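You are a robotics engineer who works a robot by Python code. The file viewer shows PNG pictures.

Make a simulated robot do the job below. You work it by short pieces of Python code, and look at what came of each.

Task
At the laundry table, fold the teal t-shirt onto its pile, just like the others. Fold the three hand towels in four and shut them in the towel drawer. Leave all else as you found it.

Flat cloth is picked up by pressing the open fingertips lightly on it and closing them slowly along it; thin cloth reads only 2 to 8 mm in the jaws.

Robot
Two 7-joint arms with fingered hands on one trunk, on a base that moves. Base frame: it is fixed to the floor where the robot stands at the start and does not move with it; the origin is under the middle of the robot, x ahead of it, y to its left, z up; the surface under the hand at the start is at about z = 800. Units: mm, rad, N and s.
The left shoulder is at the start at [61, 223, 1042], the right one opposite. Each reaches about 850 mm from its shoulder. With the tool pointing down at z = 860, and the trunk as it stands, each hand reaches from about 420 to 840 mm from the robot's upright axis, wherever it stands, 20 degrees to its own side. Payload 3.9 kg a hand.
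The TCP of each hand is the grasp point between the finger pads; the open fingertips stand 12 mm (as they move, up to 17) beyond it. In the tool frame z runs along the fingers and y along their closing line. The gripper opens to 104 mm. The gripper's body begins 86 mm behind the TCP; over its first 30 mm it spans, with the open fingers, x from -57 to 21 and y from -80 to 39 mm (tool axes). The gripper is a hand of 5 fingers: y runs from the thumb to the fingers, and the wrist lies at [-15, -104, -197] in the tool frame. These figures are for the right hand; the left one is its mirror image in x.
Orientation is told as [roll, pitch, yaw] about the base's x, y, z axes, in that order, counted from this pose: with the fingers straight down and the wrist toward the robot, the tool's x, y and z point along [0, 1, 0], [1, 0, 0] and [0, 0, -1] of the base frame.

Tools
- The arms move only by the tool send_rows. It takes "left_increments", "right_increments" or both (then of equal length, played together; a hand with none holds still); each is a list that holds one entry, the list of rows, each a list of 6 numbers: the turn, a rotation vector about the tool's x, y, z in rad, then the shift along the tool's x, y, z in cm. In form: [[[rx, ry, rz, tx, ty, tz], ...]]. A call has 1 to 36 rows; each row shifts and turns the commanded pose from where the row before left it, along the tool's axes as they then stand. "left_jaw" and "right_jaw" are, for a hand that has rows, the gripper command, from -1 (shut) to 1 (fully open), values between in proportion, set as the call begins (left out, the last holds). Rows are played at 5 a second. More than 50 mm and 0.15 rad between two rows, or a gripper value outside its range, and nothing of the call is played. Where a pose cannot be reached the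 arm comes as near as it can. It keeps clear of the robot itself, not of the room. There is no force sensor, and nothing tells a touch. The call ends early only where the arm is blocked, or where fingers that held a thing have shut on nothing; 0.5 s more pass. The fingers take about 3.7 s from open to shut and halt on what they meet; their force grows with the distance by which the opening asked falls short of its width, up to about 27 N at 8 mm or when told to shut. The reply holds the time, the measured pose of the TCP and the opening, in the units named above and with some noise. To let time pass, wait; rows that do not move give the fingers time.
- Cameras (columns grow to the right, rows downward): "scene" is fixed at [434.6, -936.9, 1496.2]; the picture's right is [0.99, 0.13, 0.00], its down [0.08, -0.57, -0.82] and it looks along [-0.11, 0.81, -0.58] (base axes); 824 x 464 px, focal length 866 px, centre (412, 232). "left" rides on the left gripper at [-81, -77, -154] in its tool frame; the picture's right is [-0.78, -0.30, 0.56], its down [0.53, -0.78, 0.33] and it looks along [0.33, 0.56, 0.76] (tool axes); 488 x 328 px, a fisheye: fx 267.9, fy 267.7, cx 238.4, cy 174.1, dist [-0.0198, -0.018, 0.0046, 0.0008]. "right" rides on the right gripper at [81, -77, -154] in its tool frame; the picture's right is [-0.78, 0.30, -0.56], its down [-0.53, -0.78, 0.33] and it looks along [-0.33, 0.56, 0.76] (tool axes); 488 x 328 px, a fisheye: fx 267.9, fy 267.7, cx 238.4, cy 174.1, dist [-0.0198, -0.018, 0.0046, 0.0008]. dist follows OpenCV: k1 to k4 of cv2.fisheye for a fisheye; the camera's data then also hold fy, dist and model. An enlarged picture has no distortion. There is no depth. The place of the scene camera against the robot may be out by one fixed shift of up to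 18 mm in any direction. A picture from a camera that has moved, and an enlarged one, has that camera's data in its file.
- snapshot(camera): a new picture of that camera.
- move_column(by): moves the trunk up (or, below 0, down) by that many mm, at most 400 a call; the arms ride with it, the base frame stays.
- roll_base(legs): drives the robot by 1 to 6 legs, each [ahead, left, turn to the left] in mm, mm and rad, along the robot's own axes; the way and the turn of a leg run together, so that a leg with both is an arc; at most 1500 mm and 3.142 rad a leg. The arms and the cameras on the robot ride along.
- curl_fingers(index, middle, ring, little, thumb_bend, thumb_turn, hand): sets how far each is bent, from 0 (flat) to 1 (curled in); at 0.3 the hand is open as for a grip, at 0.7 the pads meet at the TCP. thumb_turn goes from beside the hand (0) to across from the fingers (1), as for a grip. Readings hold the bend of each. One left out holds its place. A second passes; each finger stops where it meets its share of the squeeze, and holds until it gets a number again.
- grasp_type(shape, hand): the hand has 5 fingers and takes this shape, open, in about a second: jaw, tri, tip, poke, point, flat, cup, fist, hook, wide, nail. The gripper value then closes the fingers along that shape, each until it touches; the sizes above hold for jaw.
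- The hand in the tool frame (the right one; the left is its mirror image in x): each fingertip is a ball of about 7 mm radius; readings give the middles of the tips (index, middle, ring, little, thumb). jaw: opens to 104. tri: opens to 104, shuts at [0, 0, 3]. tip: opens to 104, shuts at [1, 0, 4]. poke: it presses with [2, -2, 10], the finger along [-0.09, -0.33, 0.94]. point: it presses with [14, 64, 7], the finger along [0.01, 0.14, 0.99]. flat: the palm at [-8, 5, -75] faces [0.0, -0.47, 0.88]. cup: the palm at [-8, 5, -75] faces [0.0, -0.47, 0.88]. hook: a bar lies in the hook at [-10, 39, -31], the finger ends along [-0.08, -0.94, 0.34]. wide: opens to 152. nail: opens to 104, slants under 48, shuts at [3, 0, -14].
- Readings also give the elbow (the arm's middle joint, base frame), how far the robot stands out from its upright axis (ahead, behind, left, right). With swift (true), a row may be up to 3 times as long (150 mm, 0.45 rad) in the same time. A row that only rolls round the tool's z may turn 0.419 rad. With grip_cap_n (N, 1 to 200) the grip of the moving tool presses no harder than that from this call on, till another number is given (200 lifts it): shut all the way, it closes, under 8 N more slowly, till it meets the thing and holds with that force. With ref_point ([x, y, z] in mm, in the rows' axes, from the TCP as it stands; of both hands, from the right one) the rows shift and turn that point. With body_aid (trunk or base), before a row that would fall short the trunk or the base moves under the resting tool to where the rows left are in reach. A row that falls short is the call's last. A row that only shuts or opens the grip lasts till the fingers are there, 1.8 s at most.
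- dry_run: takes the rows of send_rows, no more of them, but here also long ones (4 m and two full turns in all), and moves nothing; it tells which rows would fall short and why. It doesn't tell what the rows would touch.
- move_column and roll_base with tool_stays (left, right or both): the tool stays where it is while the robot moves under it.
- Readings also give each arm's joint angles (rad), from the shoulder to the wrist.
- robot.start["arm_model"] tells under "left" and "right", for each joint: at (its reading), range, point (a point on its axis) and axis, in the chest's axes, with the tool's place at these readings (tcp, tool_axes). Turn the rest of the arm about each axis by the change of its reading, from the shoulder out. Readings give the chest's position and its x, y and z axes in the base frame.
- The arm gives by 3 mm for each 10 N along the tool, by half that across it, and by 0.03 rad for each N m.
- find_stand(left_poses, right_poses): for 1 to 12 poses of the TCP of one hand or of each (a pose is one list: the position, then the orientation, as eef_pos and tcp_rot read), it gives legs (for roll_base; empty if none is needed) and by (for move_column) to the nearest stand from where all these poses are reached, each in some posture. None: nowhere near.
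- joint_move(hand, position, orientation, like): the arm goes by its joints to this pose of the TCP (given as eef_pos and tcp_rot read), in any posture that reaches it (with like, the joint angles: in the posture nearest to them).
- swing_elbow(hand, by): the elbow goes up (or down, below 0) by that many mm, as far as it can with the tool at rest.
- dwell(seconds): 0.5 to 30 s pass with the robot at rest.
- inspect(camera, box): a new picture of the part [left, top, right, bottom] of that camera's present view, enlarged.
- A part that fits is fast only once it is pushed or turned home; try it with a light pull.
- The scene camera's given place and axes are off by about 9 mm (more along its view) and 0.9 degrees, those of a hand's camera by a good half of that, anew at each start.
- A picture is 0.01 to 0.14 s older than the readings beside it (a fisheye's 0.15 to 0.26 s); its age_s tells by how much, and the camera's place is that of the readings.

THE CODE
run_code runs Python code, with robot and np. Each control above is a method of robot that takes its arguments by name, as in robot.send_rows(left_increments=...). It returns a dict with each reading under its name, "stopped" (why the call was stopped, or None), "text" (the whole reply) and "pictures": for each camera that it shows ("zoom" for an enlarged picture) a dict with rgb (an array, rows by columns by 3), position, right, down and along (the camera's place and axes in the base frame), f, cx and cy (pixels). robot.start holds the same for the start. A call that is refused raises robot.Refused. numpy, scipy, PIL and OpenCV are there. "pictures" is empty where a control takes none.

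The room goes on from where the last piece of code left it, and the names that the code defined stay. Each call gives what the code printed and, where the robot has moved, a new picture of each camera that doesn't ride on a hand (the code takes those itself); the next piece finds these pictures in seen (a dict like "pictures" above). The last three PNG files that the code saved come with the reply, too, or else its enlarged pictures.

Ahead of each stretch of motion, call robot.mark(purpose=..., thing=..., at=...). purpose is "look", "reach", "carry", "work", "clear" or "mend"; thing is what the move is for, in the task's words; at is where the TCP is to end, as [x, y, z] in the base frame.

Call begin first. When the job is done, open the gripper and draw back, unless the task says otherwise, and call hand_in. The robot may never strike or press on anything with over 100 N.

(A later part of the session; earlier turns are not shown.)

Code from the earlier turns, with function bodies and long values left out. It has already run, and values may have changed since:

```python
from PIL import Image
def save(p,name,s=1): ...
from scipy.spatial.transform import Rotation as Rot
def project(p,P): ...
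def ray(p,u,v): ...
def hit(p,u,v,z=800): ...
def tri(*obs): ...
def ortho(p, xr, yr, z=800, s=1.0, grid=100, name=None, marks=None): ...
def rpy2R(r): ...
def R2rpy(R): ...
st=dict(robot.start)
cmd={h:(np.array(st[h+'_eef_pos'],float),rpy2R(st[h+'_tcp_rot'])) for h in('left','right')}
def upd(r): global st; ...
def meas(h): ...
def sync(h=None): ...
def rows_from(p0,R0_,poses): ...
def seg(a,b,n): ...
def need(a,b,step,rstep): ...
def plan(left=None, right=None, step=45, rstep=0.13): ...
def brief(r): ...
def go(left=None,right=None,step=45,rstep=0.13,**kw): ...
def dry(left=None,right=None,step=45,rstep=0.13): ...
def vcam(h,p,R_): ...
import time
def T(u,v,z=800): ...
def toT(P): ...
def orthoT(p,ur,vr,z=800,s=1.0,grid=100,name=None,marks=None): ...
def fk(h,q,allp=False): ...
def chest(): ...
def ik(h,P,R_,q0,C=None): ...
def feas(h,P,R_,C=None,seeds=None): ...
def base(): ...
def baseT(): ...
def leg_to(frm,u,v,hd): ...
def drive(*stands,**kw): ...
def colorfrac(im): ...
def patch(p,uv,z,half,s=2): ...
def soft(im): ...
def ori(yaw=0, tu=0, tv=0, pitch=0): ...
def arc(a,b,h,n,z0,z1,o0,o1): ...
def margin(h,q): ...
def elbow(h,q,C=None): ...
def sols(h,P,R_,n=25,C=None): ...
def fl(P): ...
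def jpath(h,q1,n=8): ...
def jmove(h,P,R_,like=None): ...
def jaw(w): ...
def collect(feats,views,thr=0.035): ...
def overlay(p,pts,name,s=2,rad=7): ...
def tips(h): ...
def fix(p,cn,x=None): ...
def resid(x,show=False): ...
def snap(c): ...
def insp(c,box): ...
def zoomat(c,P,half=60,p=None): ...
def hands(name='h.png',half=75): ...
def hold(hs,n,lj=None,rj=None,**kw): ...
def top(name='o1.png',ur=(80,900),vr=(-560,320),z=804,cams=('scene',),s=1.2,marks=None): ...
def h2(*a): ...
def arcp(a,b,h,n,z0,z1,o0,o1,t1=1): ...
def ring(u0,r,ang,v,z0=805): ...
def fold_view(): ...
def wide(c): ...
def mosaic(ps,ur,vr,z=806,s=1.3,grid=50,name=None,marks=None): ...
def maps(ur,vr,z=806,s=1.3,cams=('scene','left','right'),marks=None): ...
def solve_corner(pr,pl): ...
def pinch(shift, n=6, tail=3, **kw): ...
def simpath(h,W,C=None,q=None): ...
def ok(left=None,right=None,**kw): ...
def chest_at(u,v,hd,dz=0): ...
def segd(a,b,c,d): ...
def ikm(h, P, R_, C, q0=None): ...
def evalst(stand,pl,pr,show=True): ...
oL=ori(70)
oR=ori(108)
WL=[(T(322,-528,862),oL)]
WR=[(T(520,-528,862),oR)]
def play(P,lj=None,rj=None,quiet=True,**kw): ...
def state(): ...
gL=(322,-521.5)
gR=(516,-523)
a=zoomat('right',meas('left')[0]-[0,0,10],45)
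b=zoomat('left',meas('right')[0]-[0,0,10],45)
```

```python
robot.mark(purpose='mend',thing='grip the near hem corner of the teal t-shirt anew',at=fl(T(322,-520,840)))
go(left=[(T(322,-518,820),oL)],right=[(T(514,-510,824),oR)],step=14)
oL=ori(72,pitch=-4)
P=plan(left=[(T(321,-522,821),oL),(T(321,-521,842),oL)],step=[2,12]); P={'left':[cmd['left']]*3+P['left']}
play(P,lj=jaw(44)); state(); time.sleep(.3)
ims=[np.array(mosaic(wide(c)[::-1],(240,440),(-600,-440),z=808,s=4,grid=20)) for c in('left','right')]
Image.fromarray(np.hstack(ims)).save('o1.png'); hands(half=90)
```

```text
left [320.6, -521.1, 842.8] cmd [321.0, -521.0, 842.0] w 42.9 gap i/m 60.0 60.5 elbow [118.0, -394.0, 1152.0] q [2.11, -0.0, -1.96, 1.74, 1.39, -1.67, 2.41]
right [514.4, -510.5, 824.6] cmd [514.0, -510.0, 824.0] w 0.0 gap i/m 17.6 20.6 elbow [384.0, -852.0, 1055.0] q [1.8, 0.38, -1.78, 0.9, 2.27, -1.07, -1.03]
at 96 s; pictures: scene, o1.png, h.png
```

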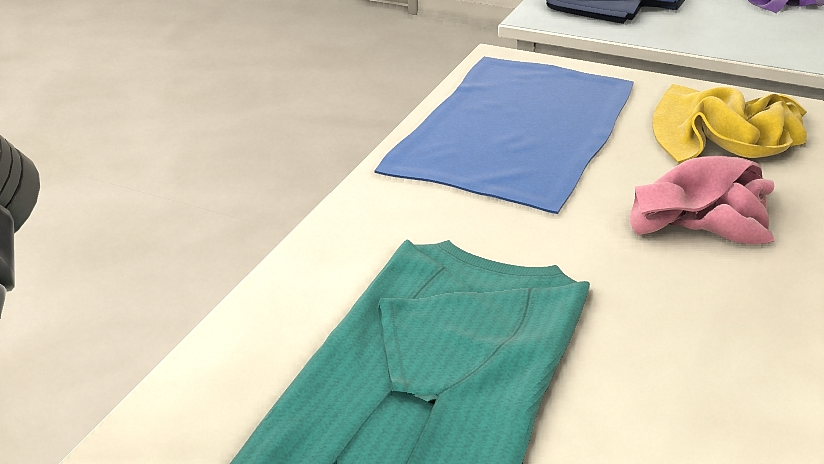

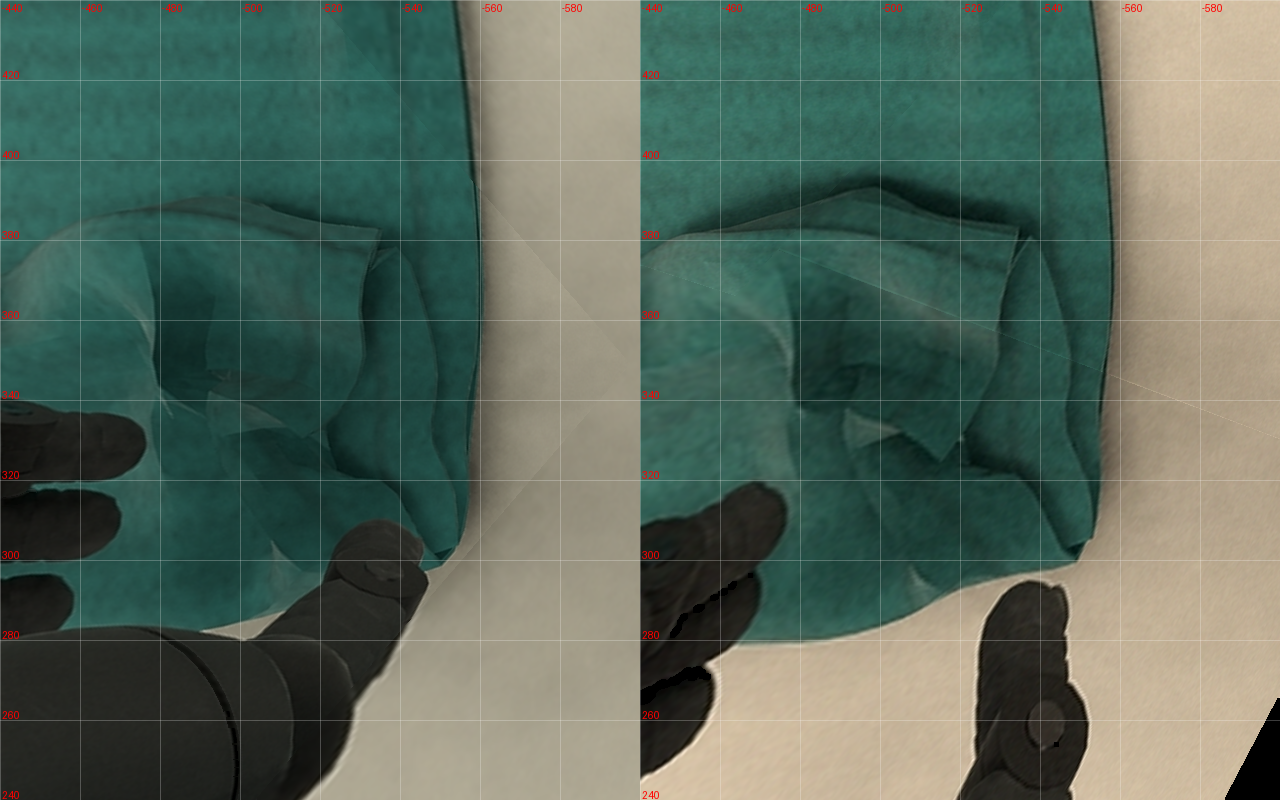

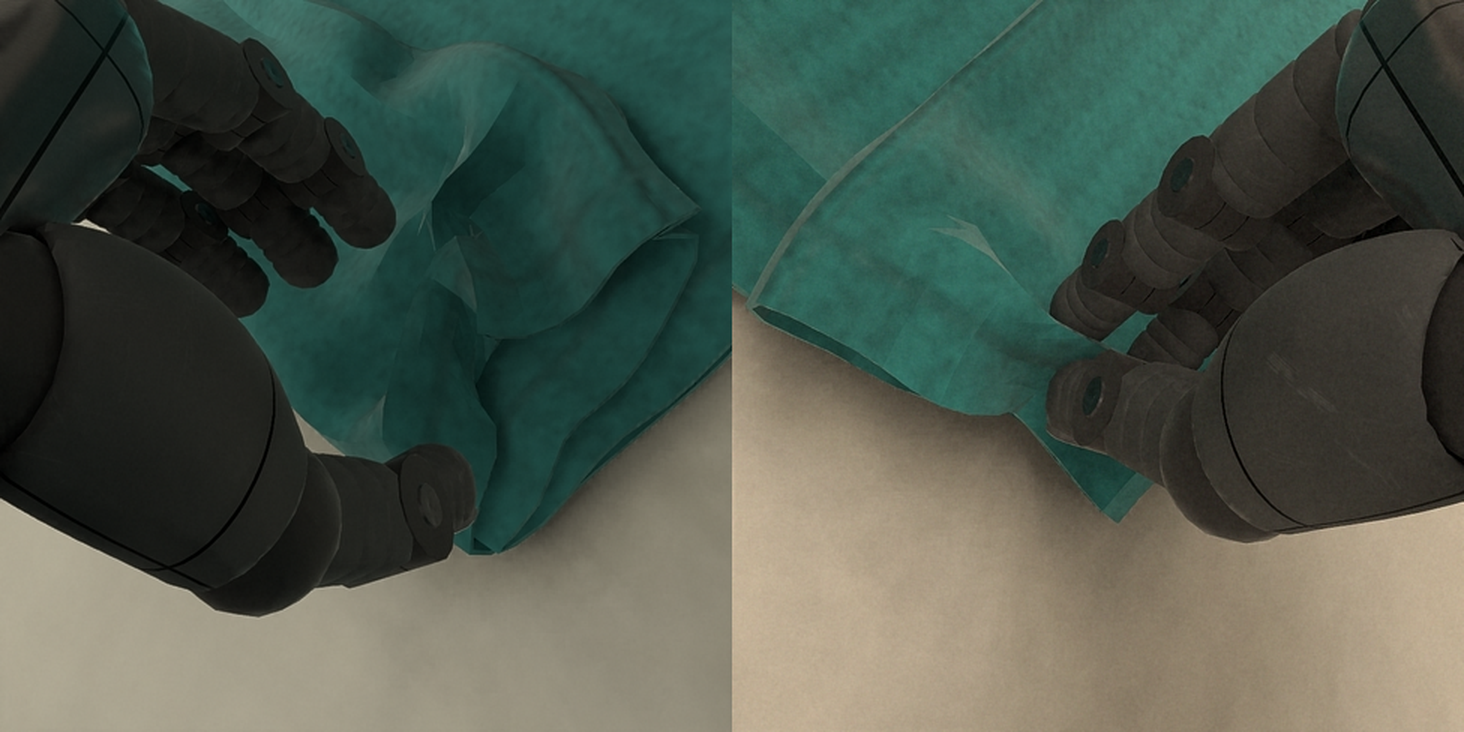

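```python
oL=ori(72,pitch=-3); gL=(327,-512)
go(left=[(T(*gL,826),oL),(T(*gL,812.5),oL)],step=[20,5]); state()
pinch({'left':14},n=7,tail=3); state(); hands(half=90)
a=zoomat('right',meas('left')[0]-[0,0,0],45); save(a,'x.png',1.5)
```

```text
left [327.2, -512.3, 816.3] cmd [327.0, -512.0, 812.5] w 43.3 gap i/m 60.0 60.5 elbow [121.0, -387.0, 1134.0] q [2.05, 0.01, -2.0, 1.71, 1.34, -1.63, 2.41]
right [514.3, -510.7, 824.8] cmd [514.0, -510.0, 824.0] w 0.0 gap i/m 17.6 20.6 elbow [383.0, -853.0, 1055.0] q [1.8, 0.38, -1.78, 0.9, 2.27, -1.07, -1.03]
left [332.2, -498.8, 815.7] cmd [331.3, -498.7, 812.5] w 0.0 gap i/m 15.0 20.0 elbow [117.0, -378.0, 1133.0] q [2.05, 0.03, -2.0, 1.7, 1.33, -1.61, 2.38]
right [514.5, -510.6, 824.3] cmd [514.0, -510.0, 824.0] w 0.0 gap i/m 17.6 20.6 elbow [384.0, -852.0, 1055.0] q [1.8, 0.38, -1.78, 0.9, 2.27, -1.07, -1.03]
at 100 s; pictures: scene, h.png, x.png
```

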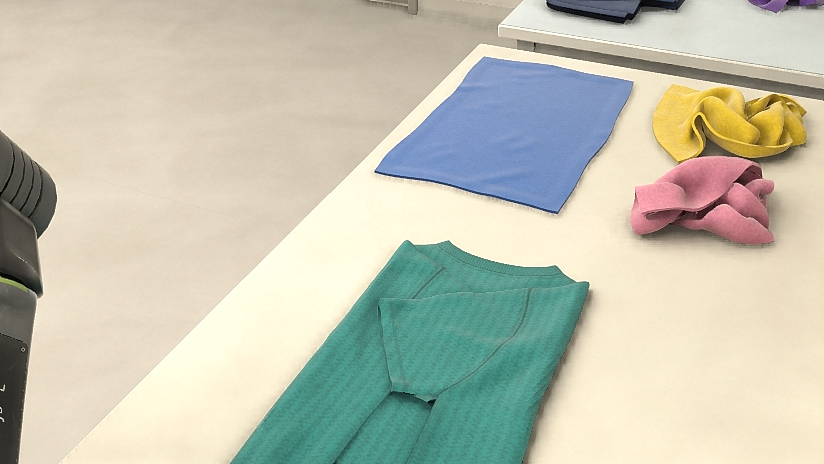

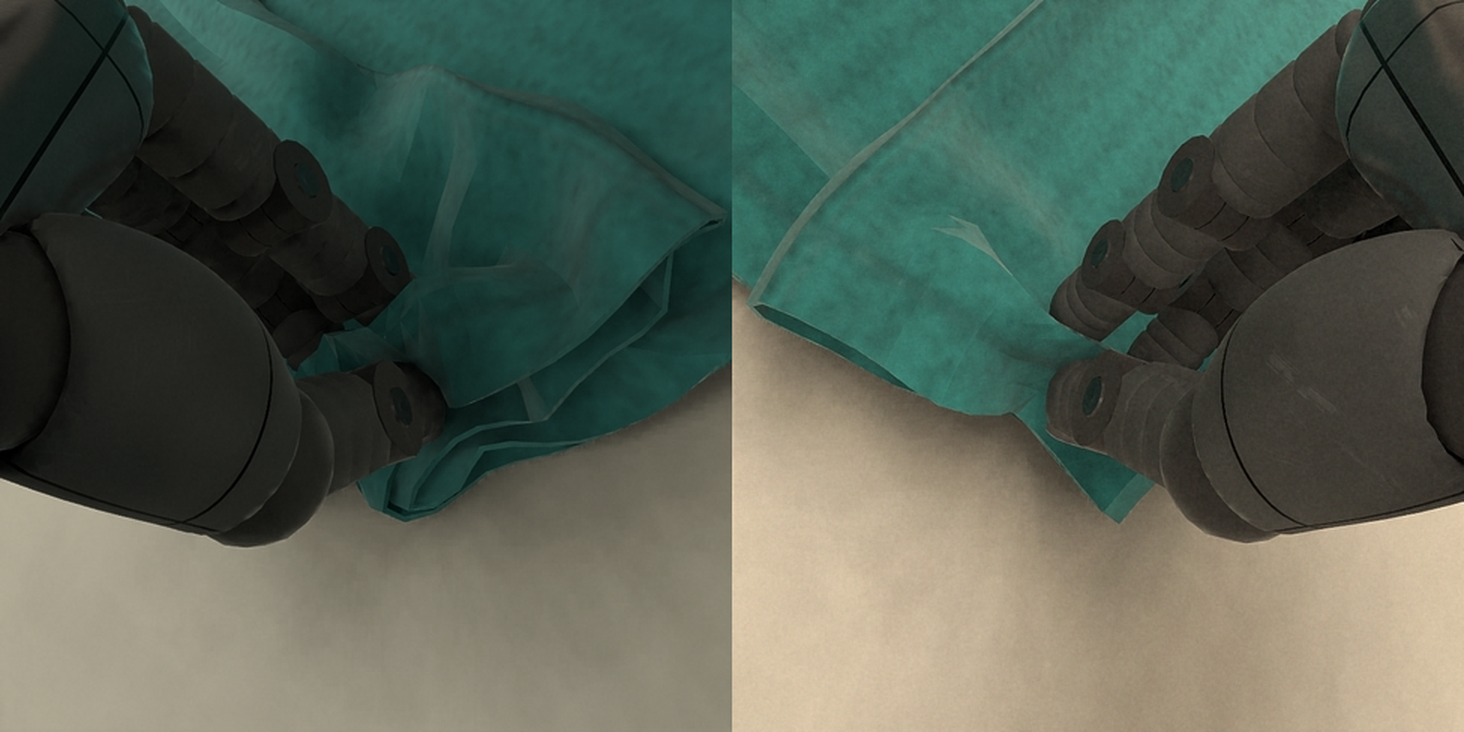

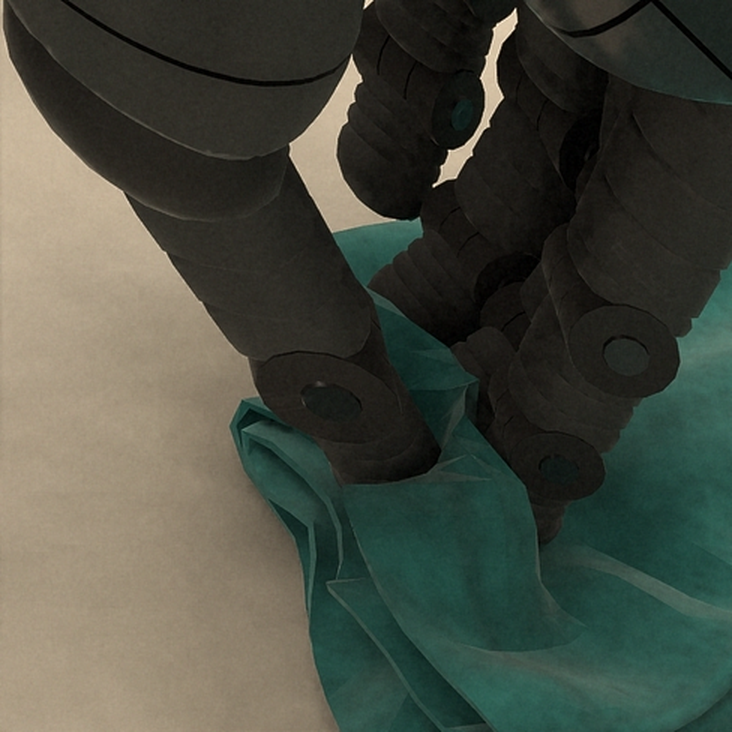

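```python
WL=[(T(331,-482,870),ori(72,pitch=-2)),(T(329,-445,935),ori(72,tv=-4)),(T(326,-385,995),ori(72,tv=-8))]
WR=[(T(513,-493,872),ori(108)),(T(512,-455,940),ori(108,tv=-4)),(T(510,-393,1003),ori(108,tv=-8))]
if ok(WL,WR,step=35):
    robot.mark(purpose='work',thing='fold the hem of the teal t-shirt to its collar',at=fl(T(315,45,845)))
    go(left=WL,right=WR,step=35); state(); hands(half=130)
```

```text
8 rows: ['right hand would fall short: row 6, 7, 8 (row 6: joint 4 at its end (1 is at the shoulder); short by 30.0 mm and 0.017 rad; no clear posture reaches the last pose from here; it does with the base 200.0 mm ahead and 0.0 to the left; with body_aid the robot looks for a place from which the rows are in reach)']
at 100 s; pictures: scene
```

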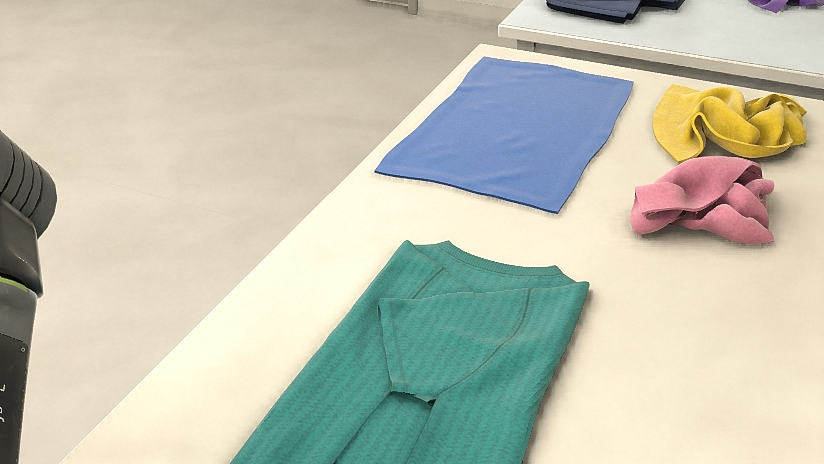

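```python
WL=[(T(331,-482,868),ori(72,pitch=-2,tv=4)),(T(329,-445,930),ori(72,tv=12)),(T(326,-392,980),ori(72,tv=18))]
WR=[(T(513,-493,872),ori(108,tv=4)),(T(512,-455,936),ori(108,tv=12)),(T(510,-402,988),ori(108,tv=18))]
print(ok(WL,WR,step=35))
for s in((-52,-560,30),(-52,-520,30),(-52,-520,20),(-52,-540,24)): evalst(s,WL[-1],WR[-1])
for s in((-52,-205,30),(-52,-165,30),(-52,-165,20),(-52,-185,24)): evalst(s,(T(315,40,845),ori(72,tv=-40)),(T(499,52,845),ori(108,tv=-40)))
```

```text
True
(-52, -560, 30) l e0 m0.15(j2) q4 1.67 elb[127, -314, 1266] r e0 m0.71(j5) q4 1.50 elb[426, -812, 1059] gap 79
(-52, -520, 30) l e0 m0.04(j2) q4 1.58 elb[132, -309, 1262] r e0 m0.66(j5) q4 1.56 elb[415, -806, 1059] gap 79
(-52, -520, 20) l e0 m0.17(j2) q4 1.71 elb[155, -305, 1278] r e0 m0.67(j5) q4 1.38 elb[396, -795, 1059] gap 79
(-52, -540, 24) l e0 m0.17(j2) q4 1.70 elb[143, -309, 1274] r e0 m0.69(j5) q4 1.43 elb[410, -803, 1059] gap 79
(-52, -205, 30) l e0 m0.57(j4) q4 1.95 elb[50, 304, 1059] r e12 m0.13(j4) q4 0.16 elb[337, -130, 1052] gap 78
(-52, -165, 30) l e0 m0.54(j4) q4 1.97 elb[75, 328, 1059] r e0 m0.34(j6) q4 0.59 elb[387, -152, 1070] gap 78
(-52, -165, 20) l e0 m0.39(j4) q4 2.12 elb[99, 345, 1059] r e22 m0.04(j2) q4 0.15 elb[316, -126, 1052] gap 78
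(-52, -185, 24) l e0 m0.46(j4) q4 2.05 elb[75, 328, 1059] r e21 m0.09(j2) q4 0.15 elb[324, -130, 1052] gap 78
at 100 s; pictures: scene
```

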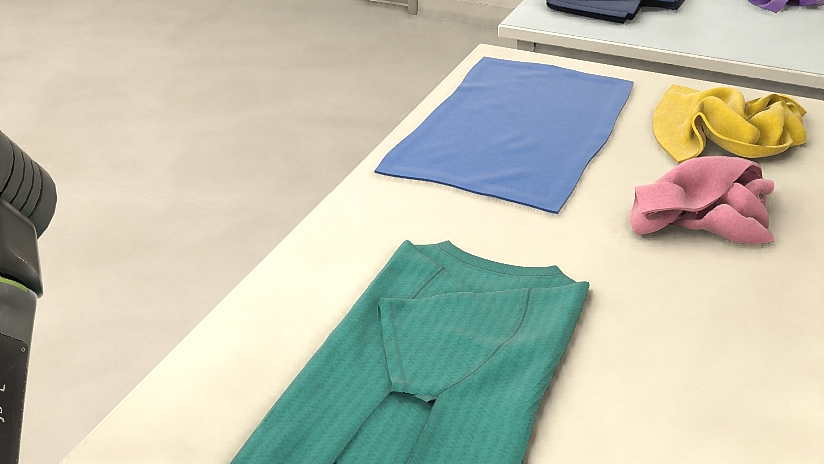

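```python
robot.mark(purpose='work',thing='fold the hem of the teal t-shirt to its collar',at=fl(T(315,45,845)))
r=go(left=WL,right=WR,step=35); state()
hands('h0.png',half=130)
if not r.get('bad'):
    drive((-48,-560,31),tool_stays='both'); state(); hands(half=130)
```

```text
left [325.3, -392.9, 980.8] cmd [326.0, -392.0, 980.0] w 0.0 gap i/m 14.9 17.2 elbow [52.0, -358.0, 1224.0] q [2.37, 0.19, -2.0, 1.7, 1.36, -1.78, 2.03]
right [510.4, -403.4, 988.7] cmd [510.0, -402.0, 988.0] w 0.0 gap i/m 18.1 20.6 elbow [355.0, -779.0, 1099.0] q [1.92, 0.14, -1.56, 0.52, 2.38, -1.15, -1.12]
legs [[1.4578e+02 1.3652e+02 1.0000e-02]] -> baseT [ -44.2 -562.9   31. ] stopped None
left [326.1, -393.6, 980.8] cmd [326.1, -393.6, 980.8] w 0.0 gap i/m 14.9 17.2 elbow [152.0, -285.0, 1236.0] q [2.42, -0.2, -1.76, 1.71, 1.68, -2.0, 2.39]
right [511.0, -403.3, 988.1] cmd [511.0, -403.3, 988.1] w 0.0 gap i/m 18.1 20.6 elbow [430.0, -825.0, 1097.0] q [2.01, 0.91, -1.62, 1.56, 2.32, -0.96, -0.86]
at 108 s; pictures: scene, h0.png, h.png
```

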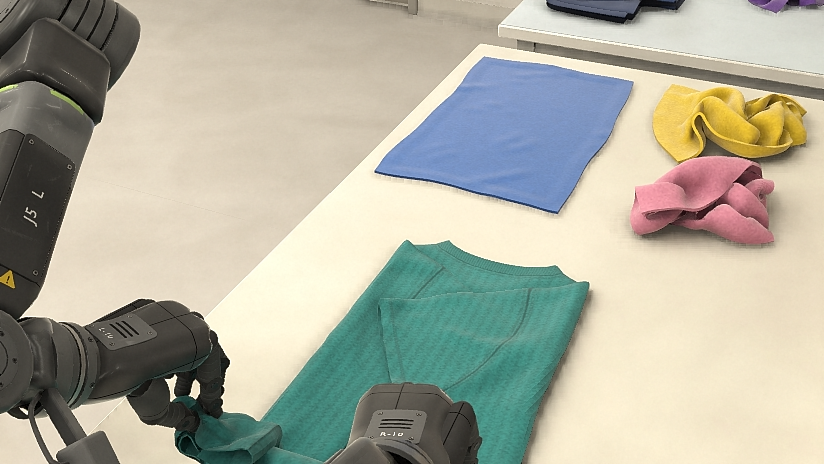

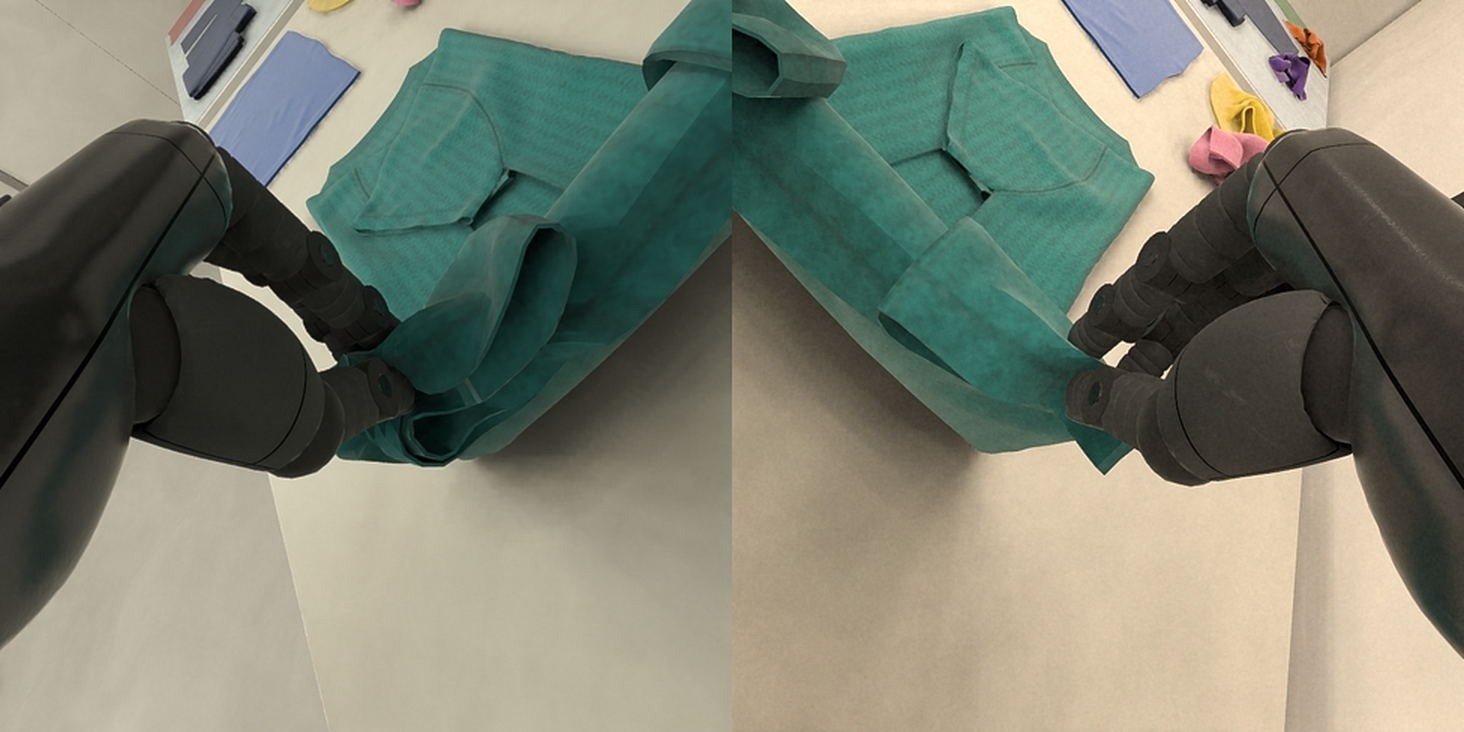

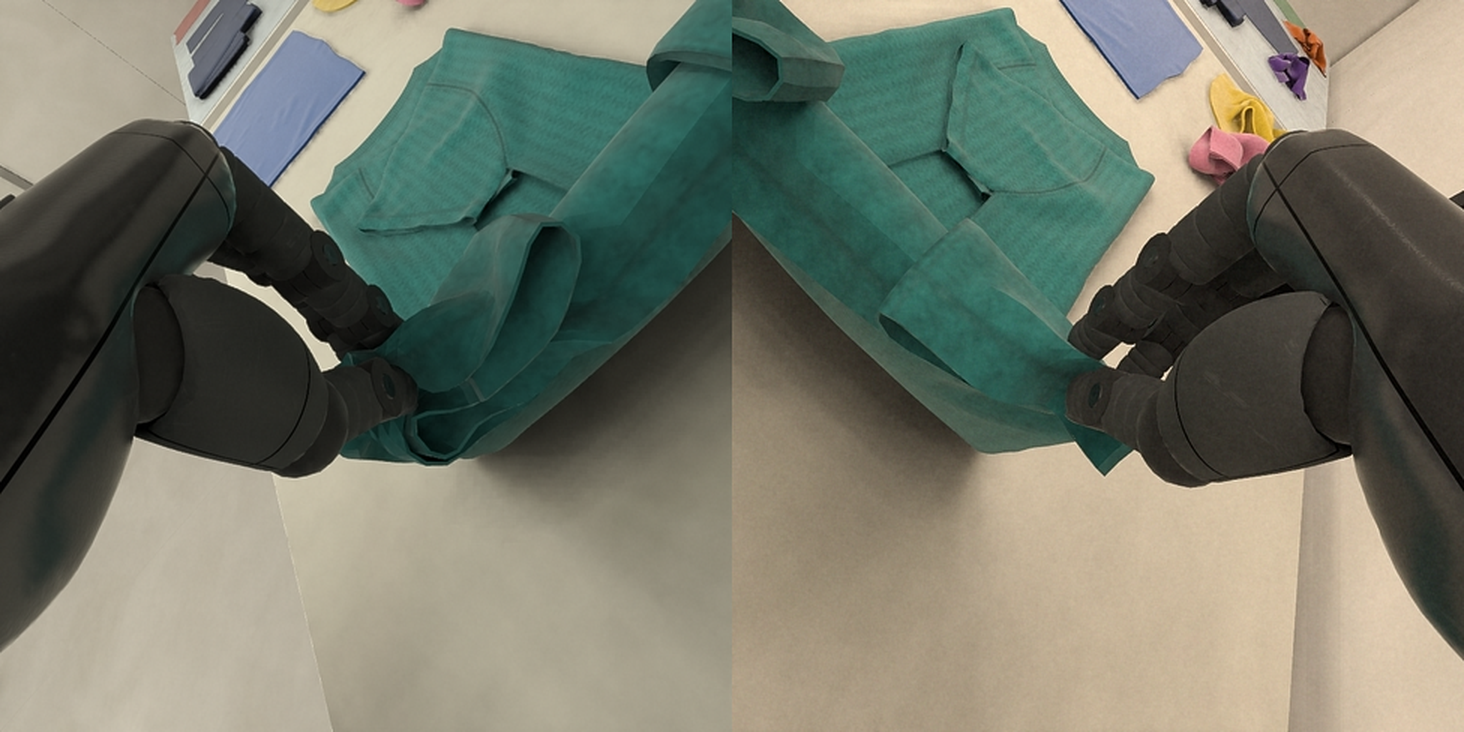

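```python
b=baseT(); drive((b[0]-7,b[1]+340,b[2])); state(); time.sleep(.3)
save(insp('scene',[200,150,700,464]),'z1.png',1.5)
WL=[(T(317,-15,935),ori(72,tv=-4)),(T(315,12,885),ori(72,tv=-22)),(T(314,26,852),ori(72,tv=-32))]
WR=[(T(503,-15,940),ori(108,tv=-4)),(T(501,20,888),ori(108,tv=-22)),(T(500,38,852),ori(108,tv=-32))]
print(ok(WL,WR,step=30))
```

```text
legs [[169.16 295.02   0.  ]] -> baseT [ -53.9 -224.4   31.4] stopped None
left [317.0, -52.9, 980.6] cmd [317.0, -52.9, 980.6] w 0.0 gap i/m 14.9 17.2 elbow [143.0, 55.0, 1236.0] q [2.42, -0.2, -1.76, 1.71, 1.68, -2.0, 2.39]
right [501.8, -62.5, 987.7] cmd [501.8, -62.5, 987.7] w 0.0 gap i/m 18.1 20.6 elbow [422.0, -485.0, 1097.0] q [2.01, 0.9, -1.62, 1.56, 2.32, -0.96, -0.86]
True
at 111 s; pictures: scene, z1.png
```

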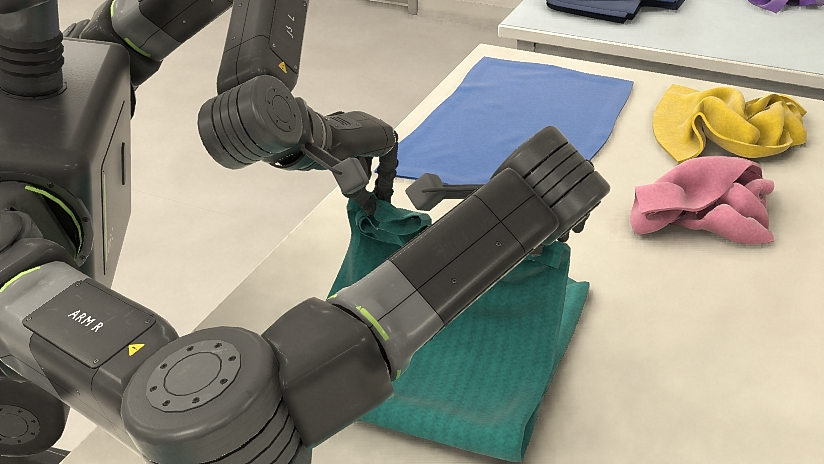

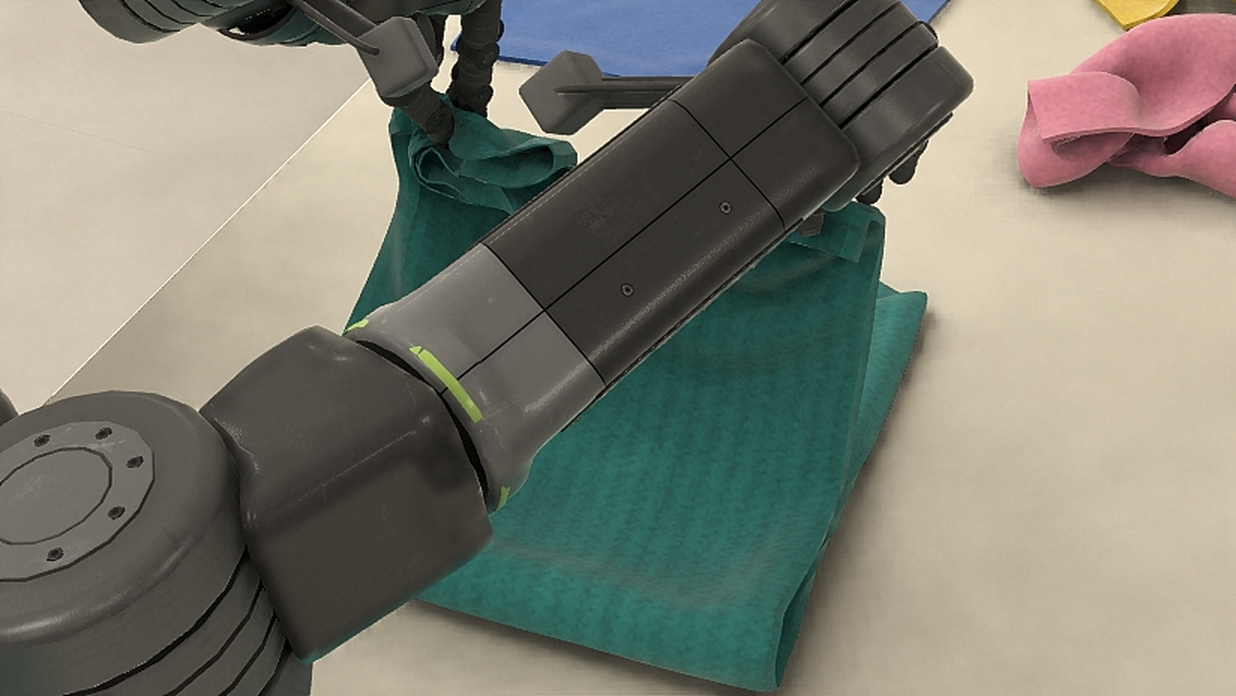

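```python
maps((200,650),(-330,230),s=1.6,z=810,cams=('scene',))
```

```text
at 111 s; pictures: o1.png
```

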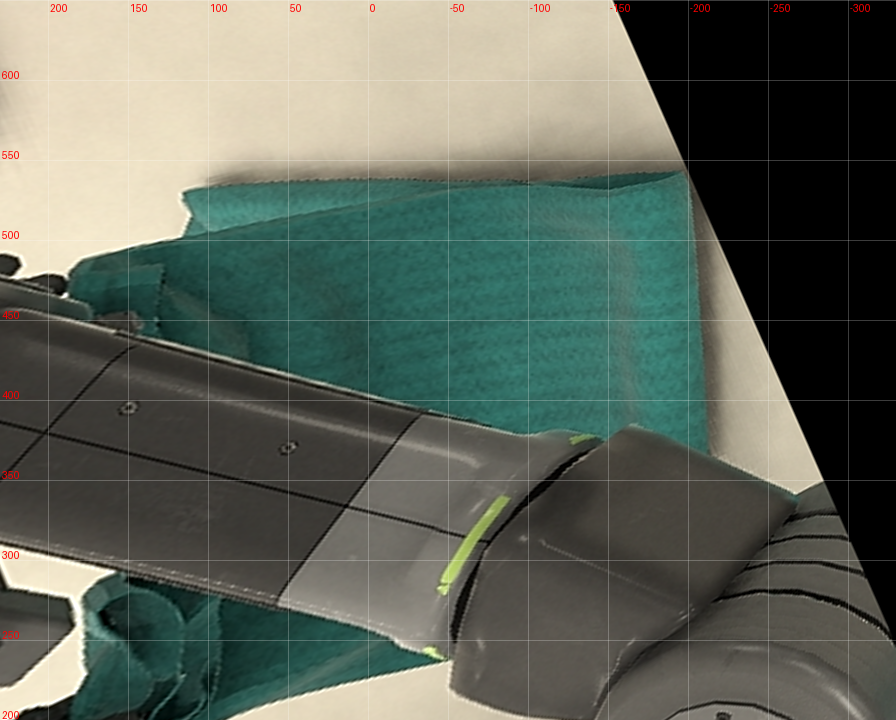

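```python
WL=[(T(316,-22,930),ori(72,tv=-4)),(T(314,6,882),ori(72,tv=-22)),(T(313,24,848),ori(72,tv=-34))]
WR=[(T(502,-22,935),ori(108,tv=-4)),(T(500,18,884),ori(108,tv=-22)),(T(499,42,848),ori(108,tv=-34))]
if ok(WL,WR,step=30):
    go(left=WL,right=WR,step=30); state(); hands(half=130)
    maps((200,650),(-330,230),s=1.6,z=812,cams=('scene','left'))
```

```text
left [311.9, 24.0, 848.6] cmd [313.0, 24.0, 848.0] w 0.0 gap i/m 14.9 17.2 elbow [56.0, 271.0, 1108.0] q [1.99, 0.52, -1.76, 1.96, 1.57, -1.33, 2.22]
right [498.9, 42.7, 848.4] cmd [499.0, 42.0, 848.0] w 0.0 gap i/m 16.6 20.3 elbow [364.0, -172.0, 1070.0] q [1.86, -0.1, -1.93, 0.38, 2.12, -1.61, -0.83]
at 114 s; pictures: scene, h.png, o1.png, o2.png
```

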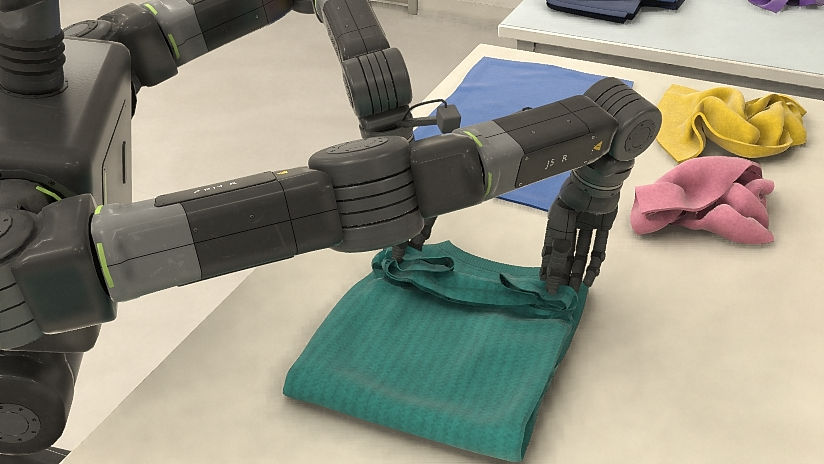

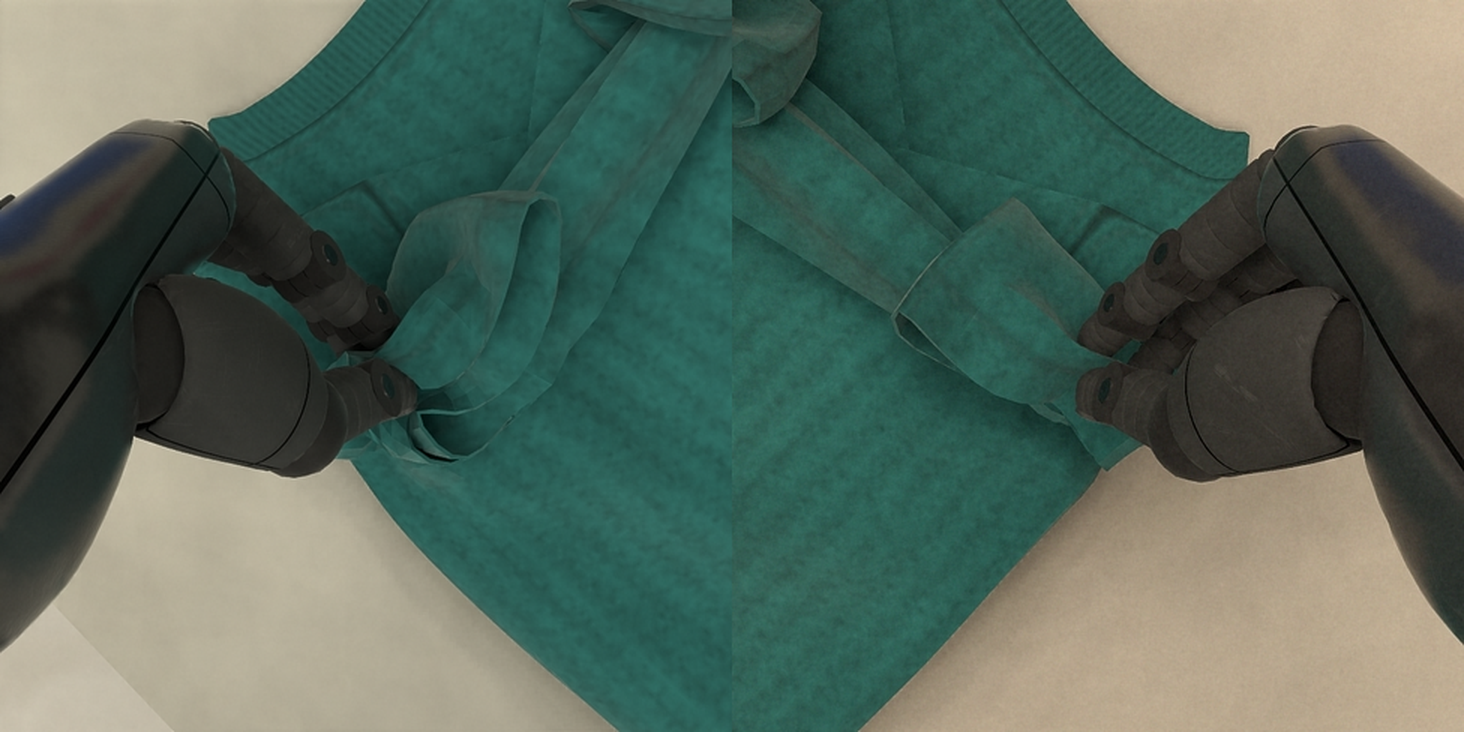

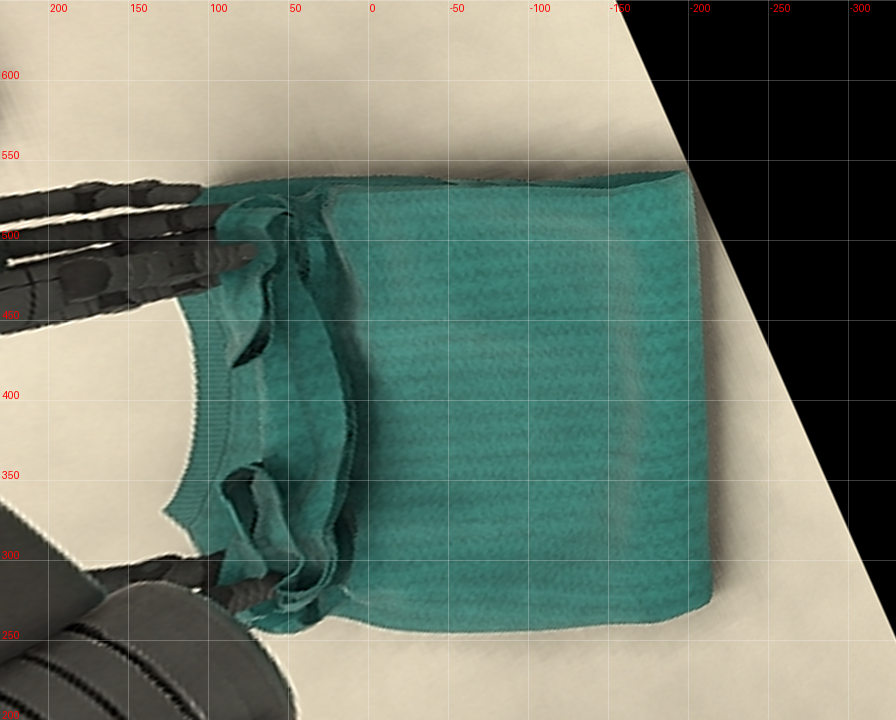

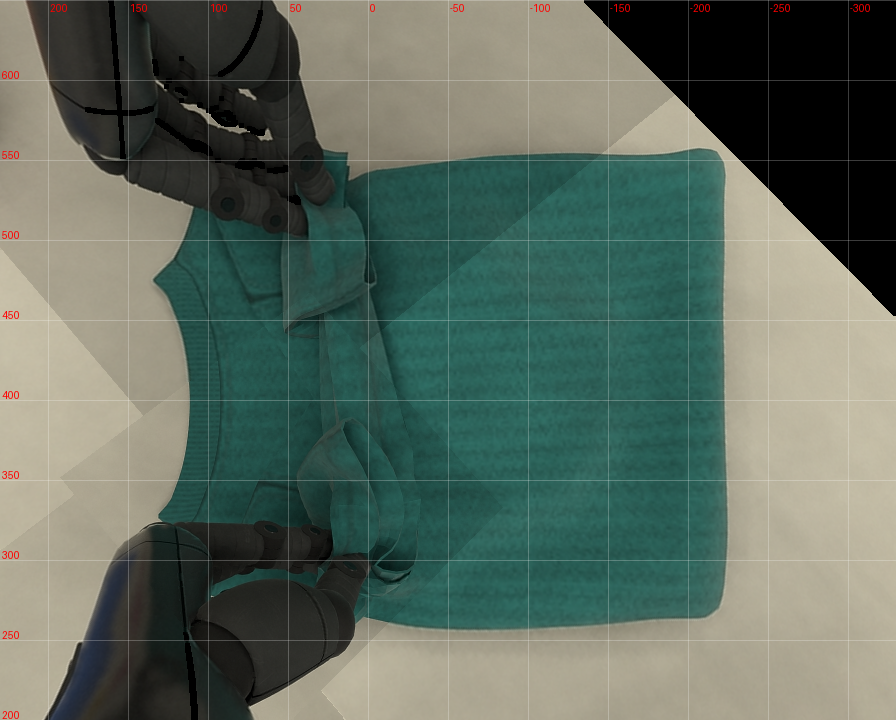

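```python
robot.mark(purpose='clear',thing='hem of the teal t-shirt',at=fl(T(335,-25,880)))
go(left=[(T(319,34,845),ori(72,tv=-34))],right=[(T(503,47,845),ori(108,tv=-34))],step=12)
WL=[(T(319,38,868),ori(72,tv=-28)),(T(330,-25,885),ori(74))]; WR=[(T(502,46,868),ori(108,tv=-28)),(T(492,-25,885),ori(112))]
if ok(WL,WR,step=[12,40]):
    P=plan(WL,WR,step=[12,40]); P={h:[cmd[h]]*4+P[h] for h in P}
    play(P,lj=jaw(28),rj=jaw(28)); state(); hands(half=130)
    save(insp('scene',[250,200,650,464]),'z1.png',1.5)
    ims=[np.array(mosaic(wide(c)[::-1],(220,590),(-120,180),z=825,s=2.4,grid=20)) for c in('left','right')]
    Image.fromarray(np.hstack(ims)).save('o1.png')
```

```text
left [330.1, -26.5, 885.5] cmd [330.0, -25.0, 885.0] w 27.0 gap i/m 43.5 43.7 elbow [152.0, 132.0, 1179.0] q [2.2, -0.01, -1.83, 1.82, 1.56, -1.74, 2.49]
right [492.4, -26.5, 885.4] cmd [492.0, -25.0, 885.0] w 27.7 gap i/m 43.8 44.8 elbow [442.0, -402.0, 1070.0] q [1.86, 0.66, -1.6, 1.41, 2.07, -1.12, -0.74]
at 119 s; pictures: scene, h.png, z1.png, o1.png
```

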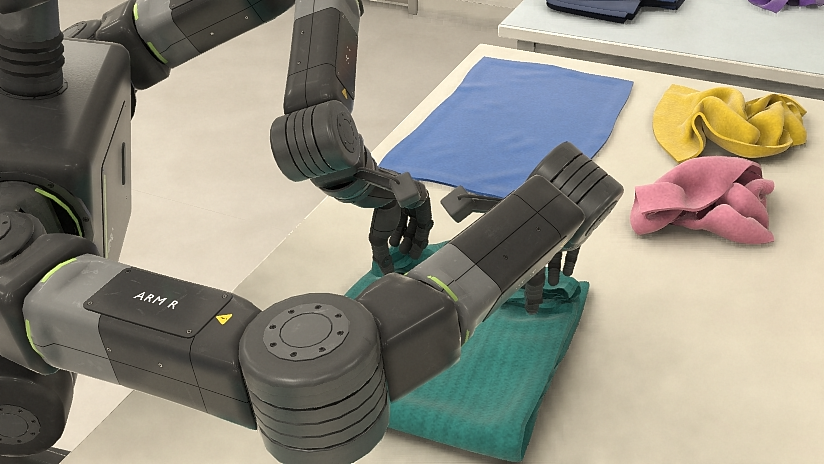

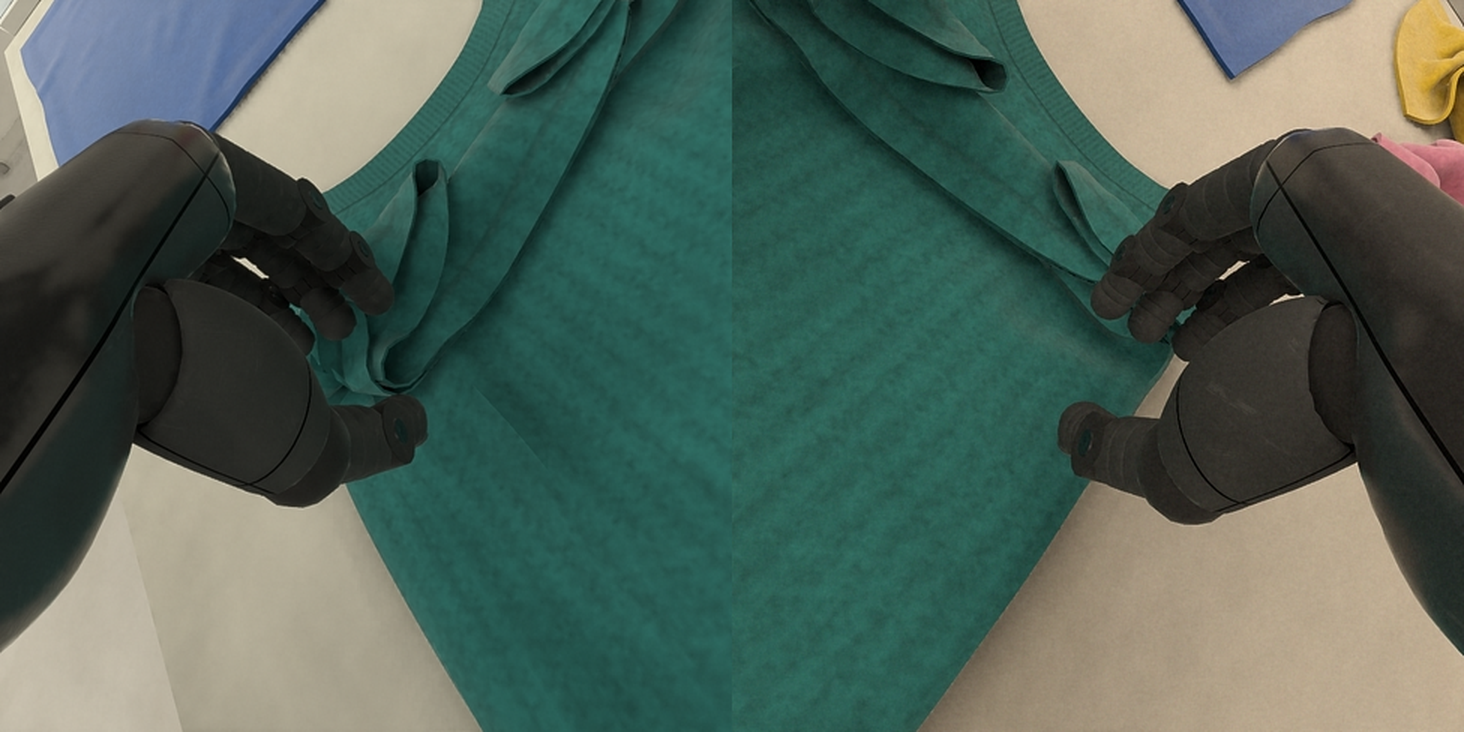

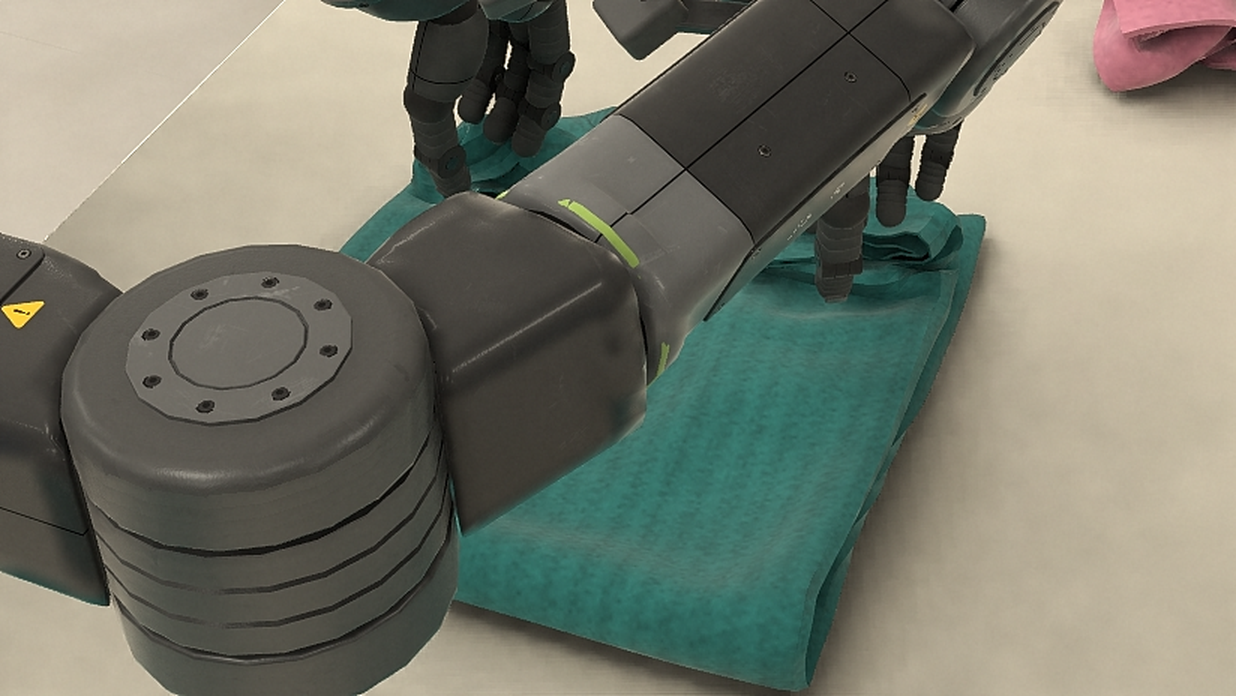

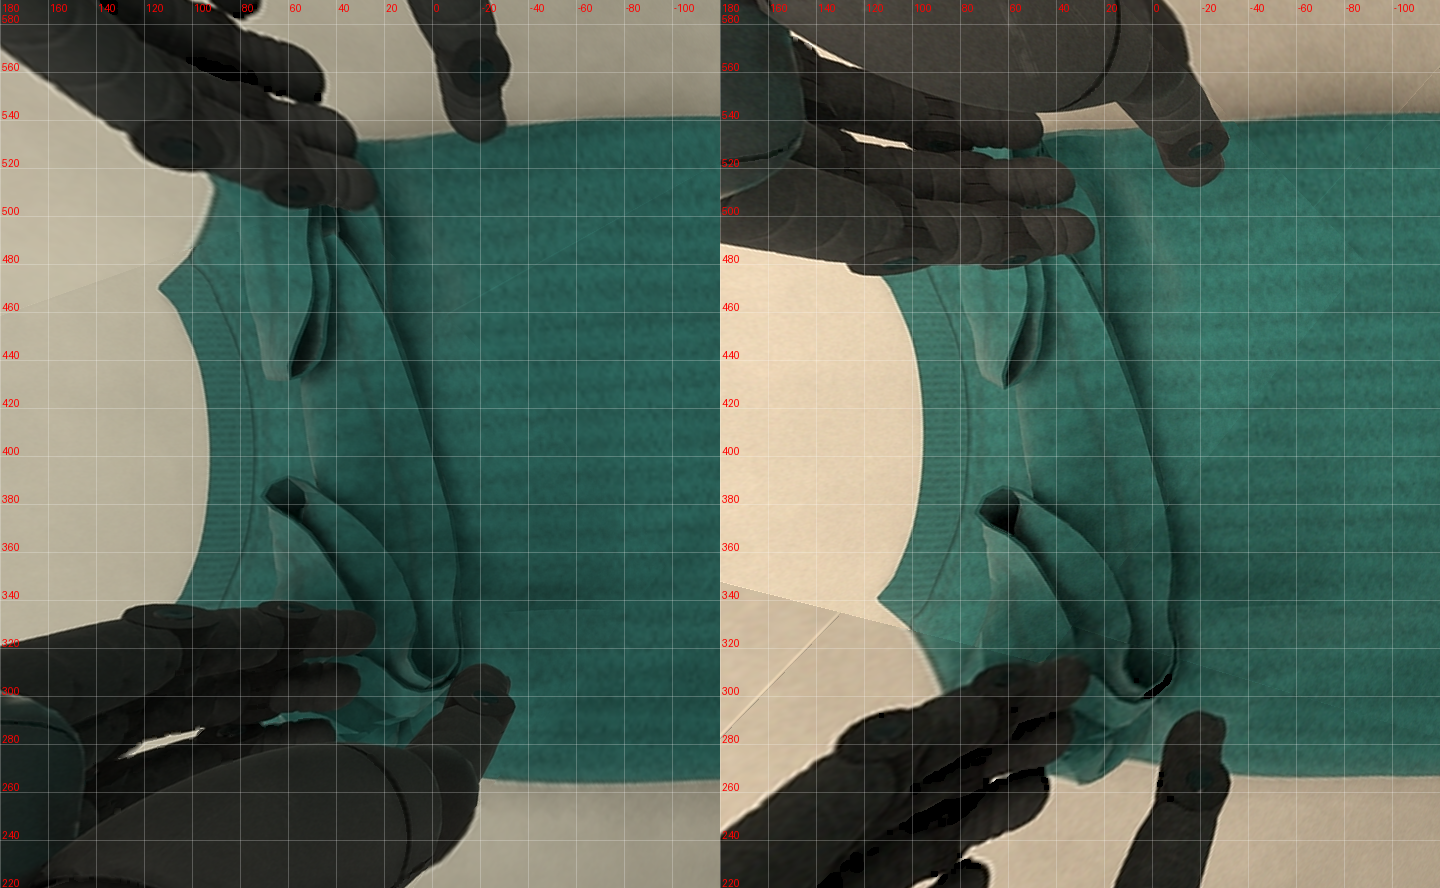

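```python
oL=ori(76); oR=ori(110)
WL=[(T(330,-52,842),oL),(T(328,-30,836),oL),(T(324,30,833),oL),(T(320,112,830),oL),(T(314,100,868),oL)]
WR=[(T(486,-45,842),oR),(T(486,-22,836),oR),(T(488,35,833),oR),(T(490,115,830),oR),(T(500,100,868),oR)]
stp=[25,14,16,16,25]
if ok(WL,WR,step=stp):
    robot.mark(purpose='work',thing='smooth the hem of the teal t-shirt onto its collar end',at=fl(WL[-2][0]))
    go(left=WL,right=WR,step=stp); state(); hands(half=130)
    ims=[np.array(mosaic(wide(c)[::-1],(220,590),(-100,200),z=816,s=2.4,grid=20)) for c in('left','right')]
    Image.fromarray(np.hstack(ims)).save('o1.png')
```

```text
left [313.3, 100.5, 868.8] cmd [314.0, 100.0, 868.0] w 27.0 gap i/m 43.5 43.7 elbow [90.0, 226.0, 1159.0] q [2.15, 0.33, -1.92, 1.95, 1.39, -1.69, 2.34]
right [500.5, 99.8, 869.0] cmd [500.0, 100.0, 868.0] w 27.7 gap i/m 44.6 45.4 elbow [423.0, -271.0, 1061.0] q [1.82, 0.25, -1.61, 0.92, 2.08, -1.11, -0.81]
at 124 s; pictures: scene, h.png, o1.png
```

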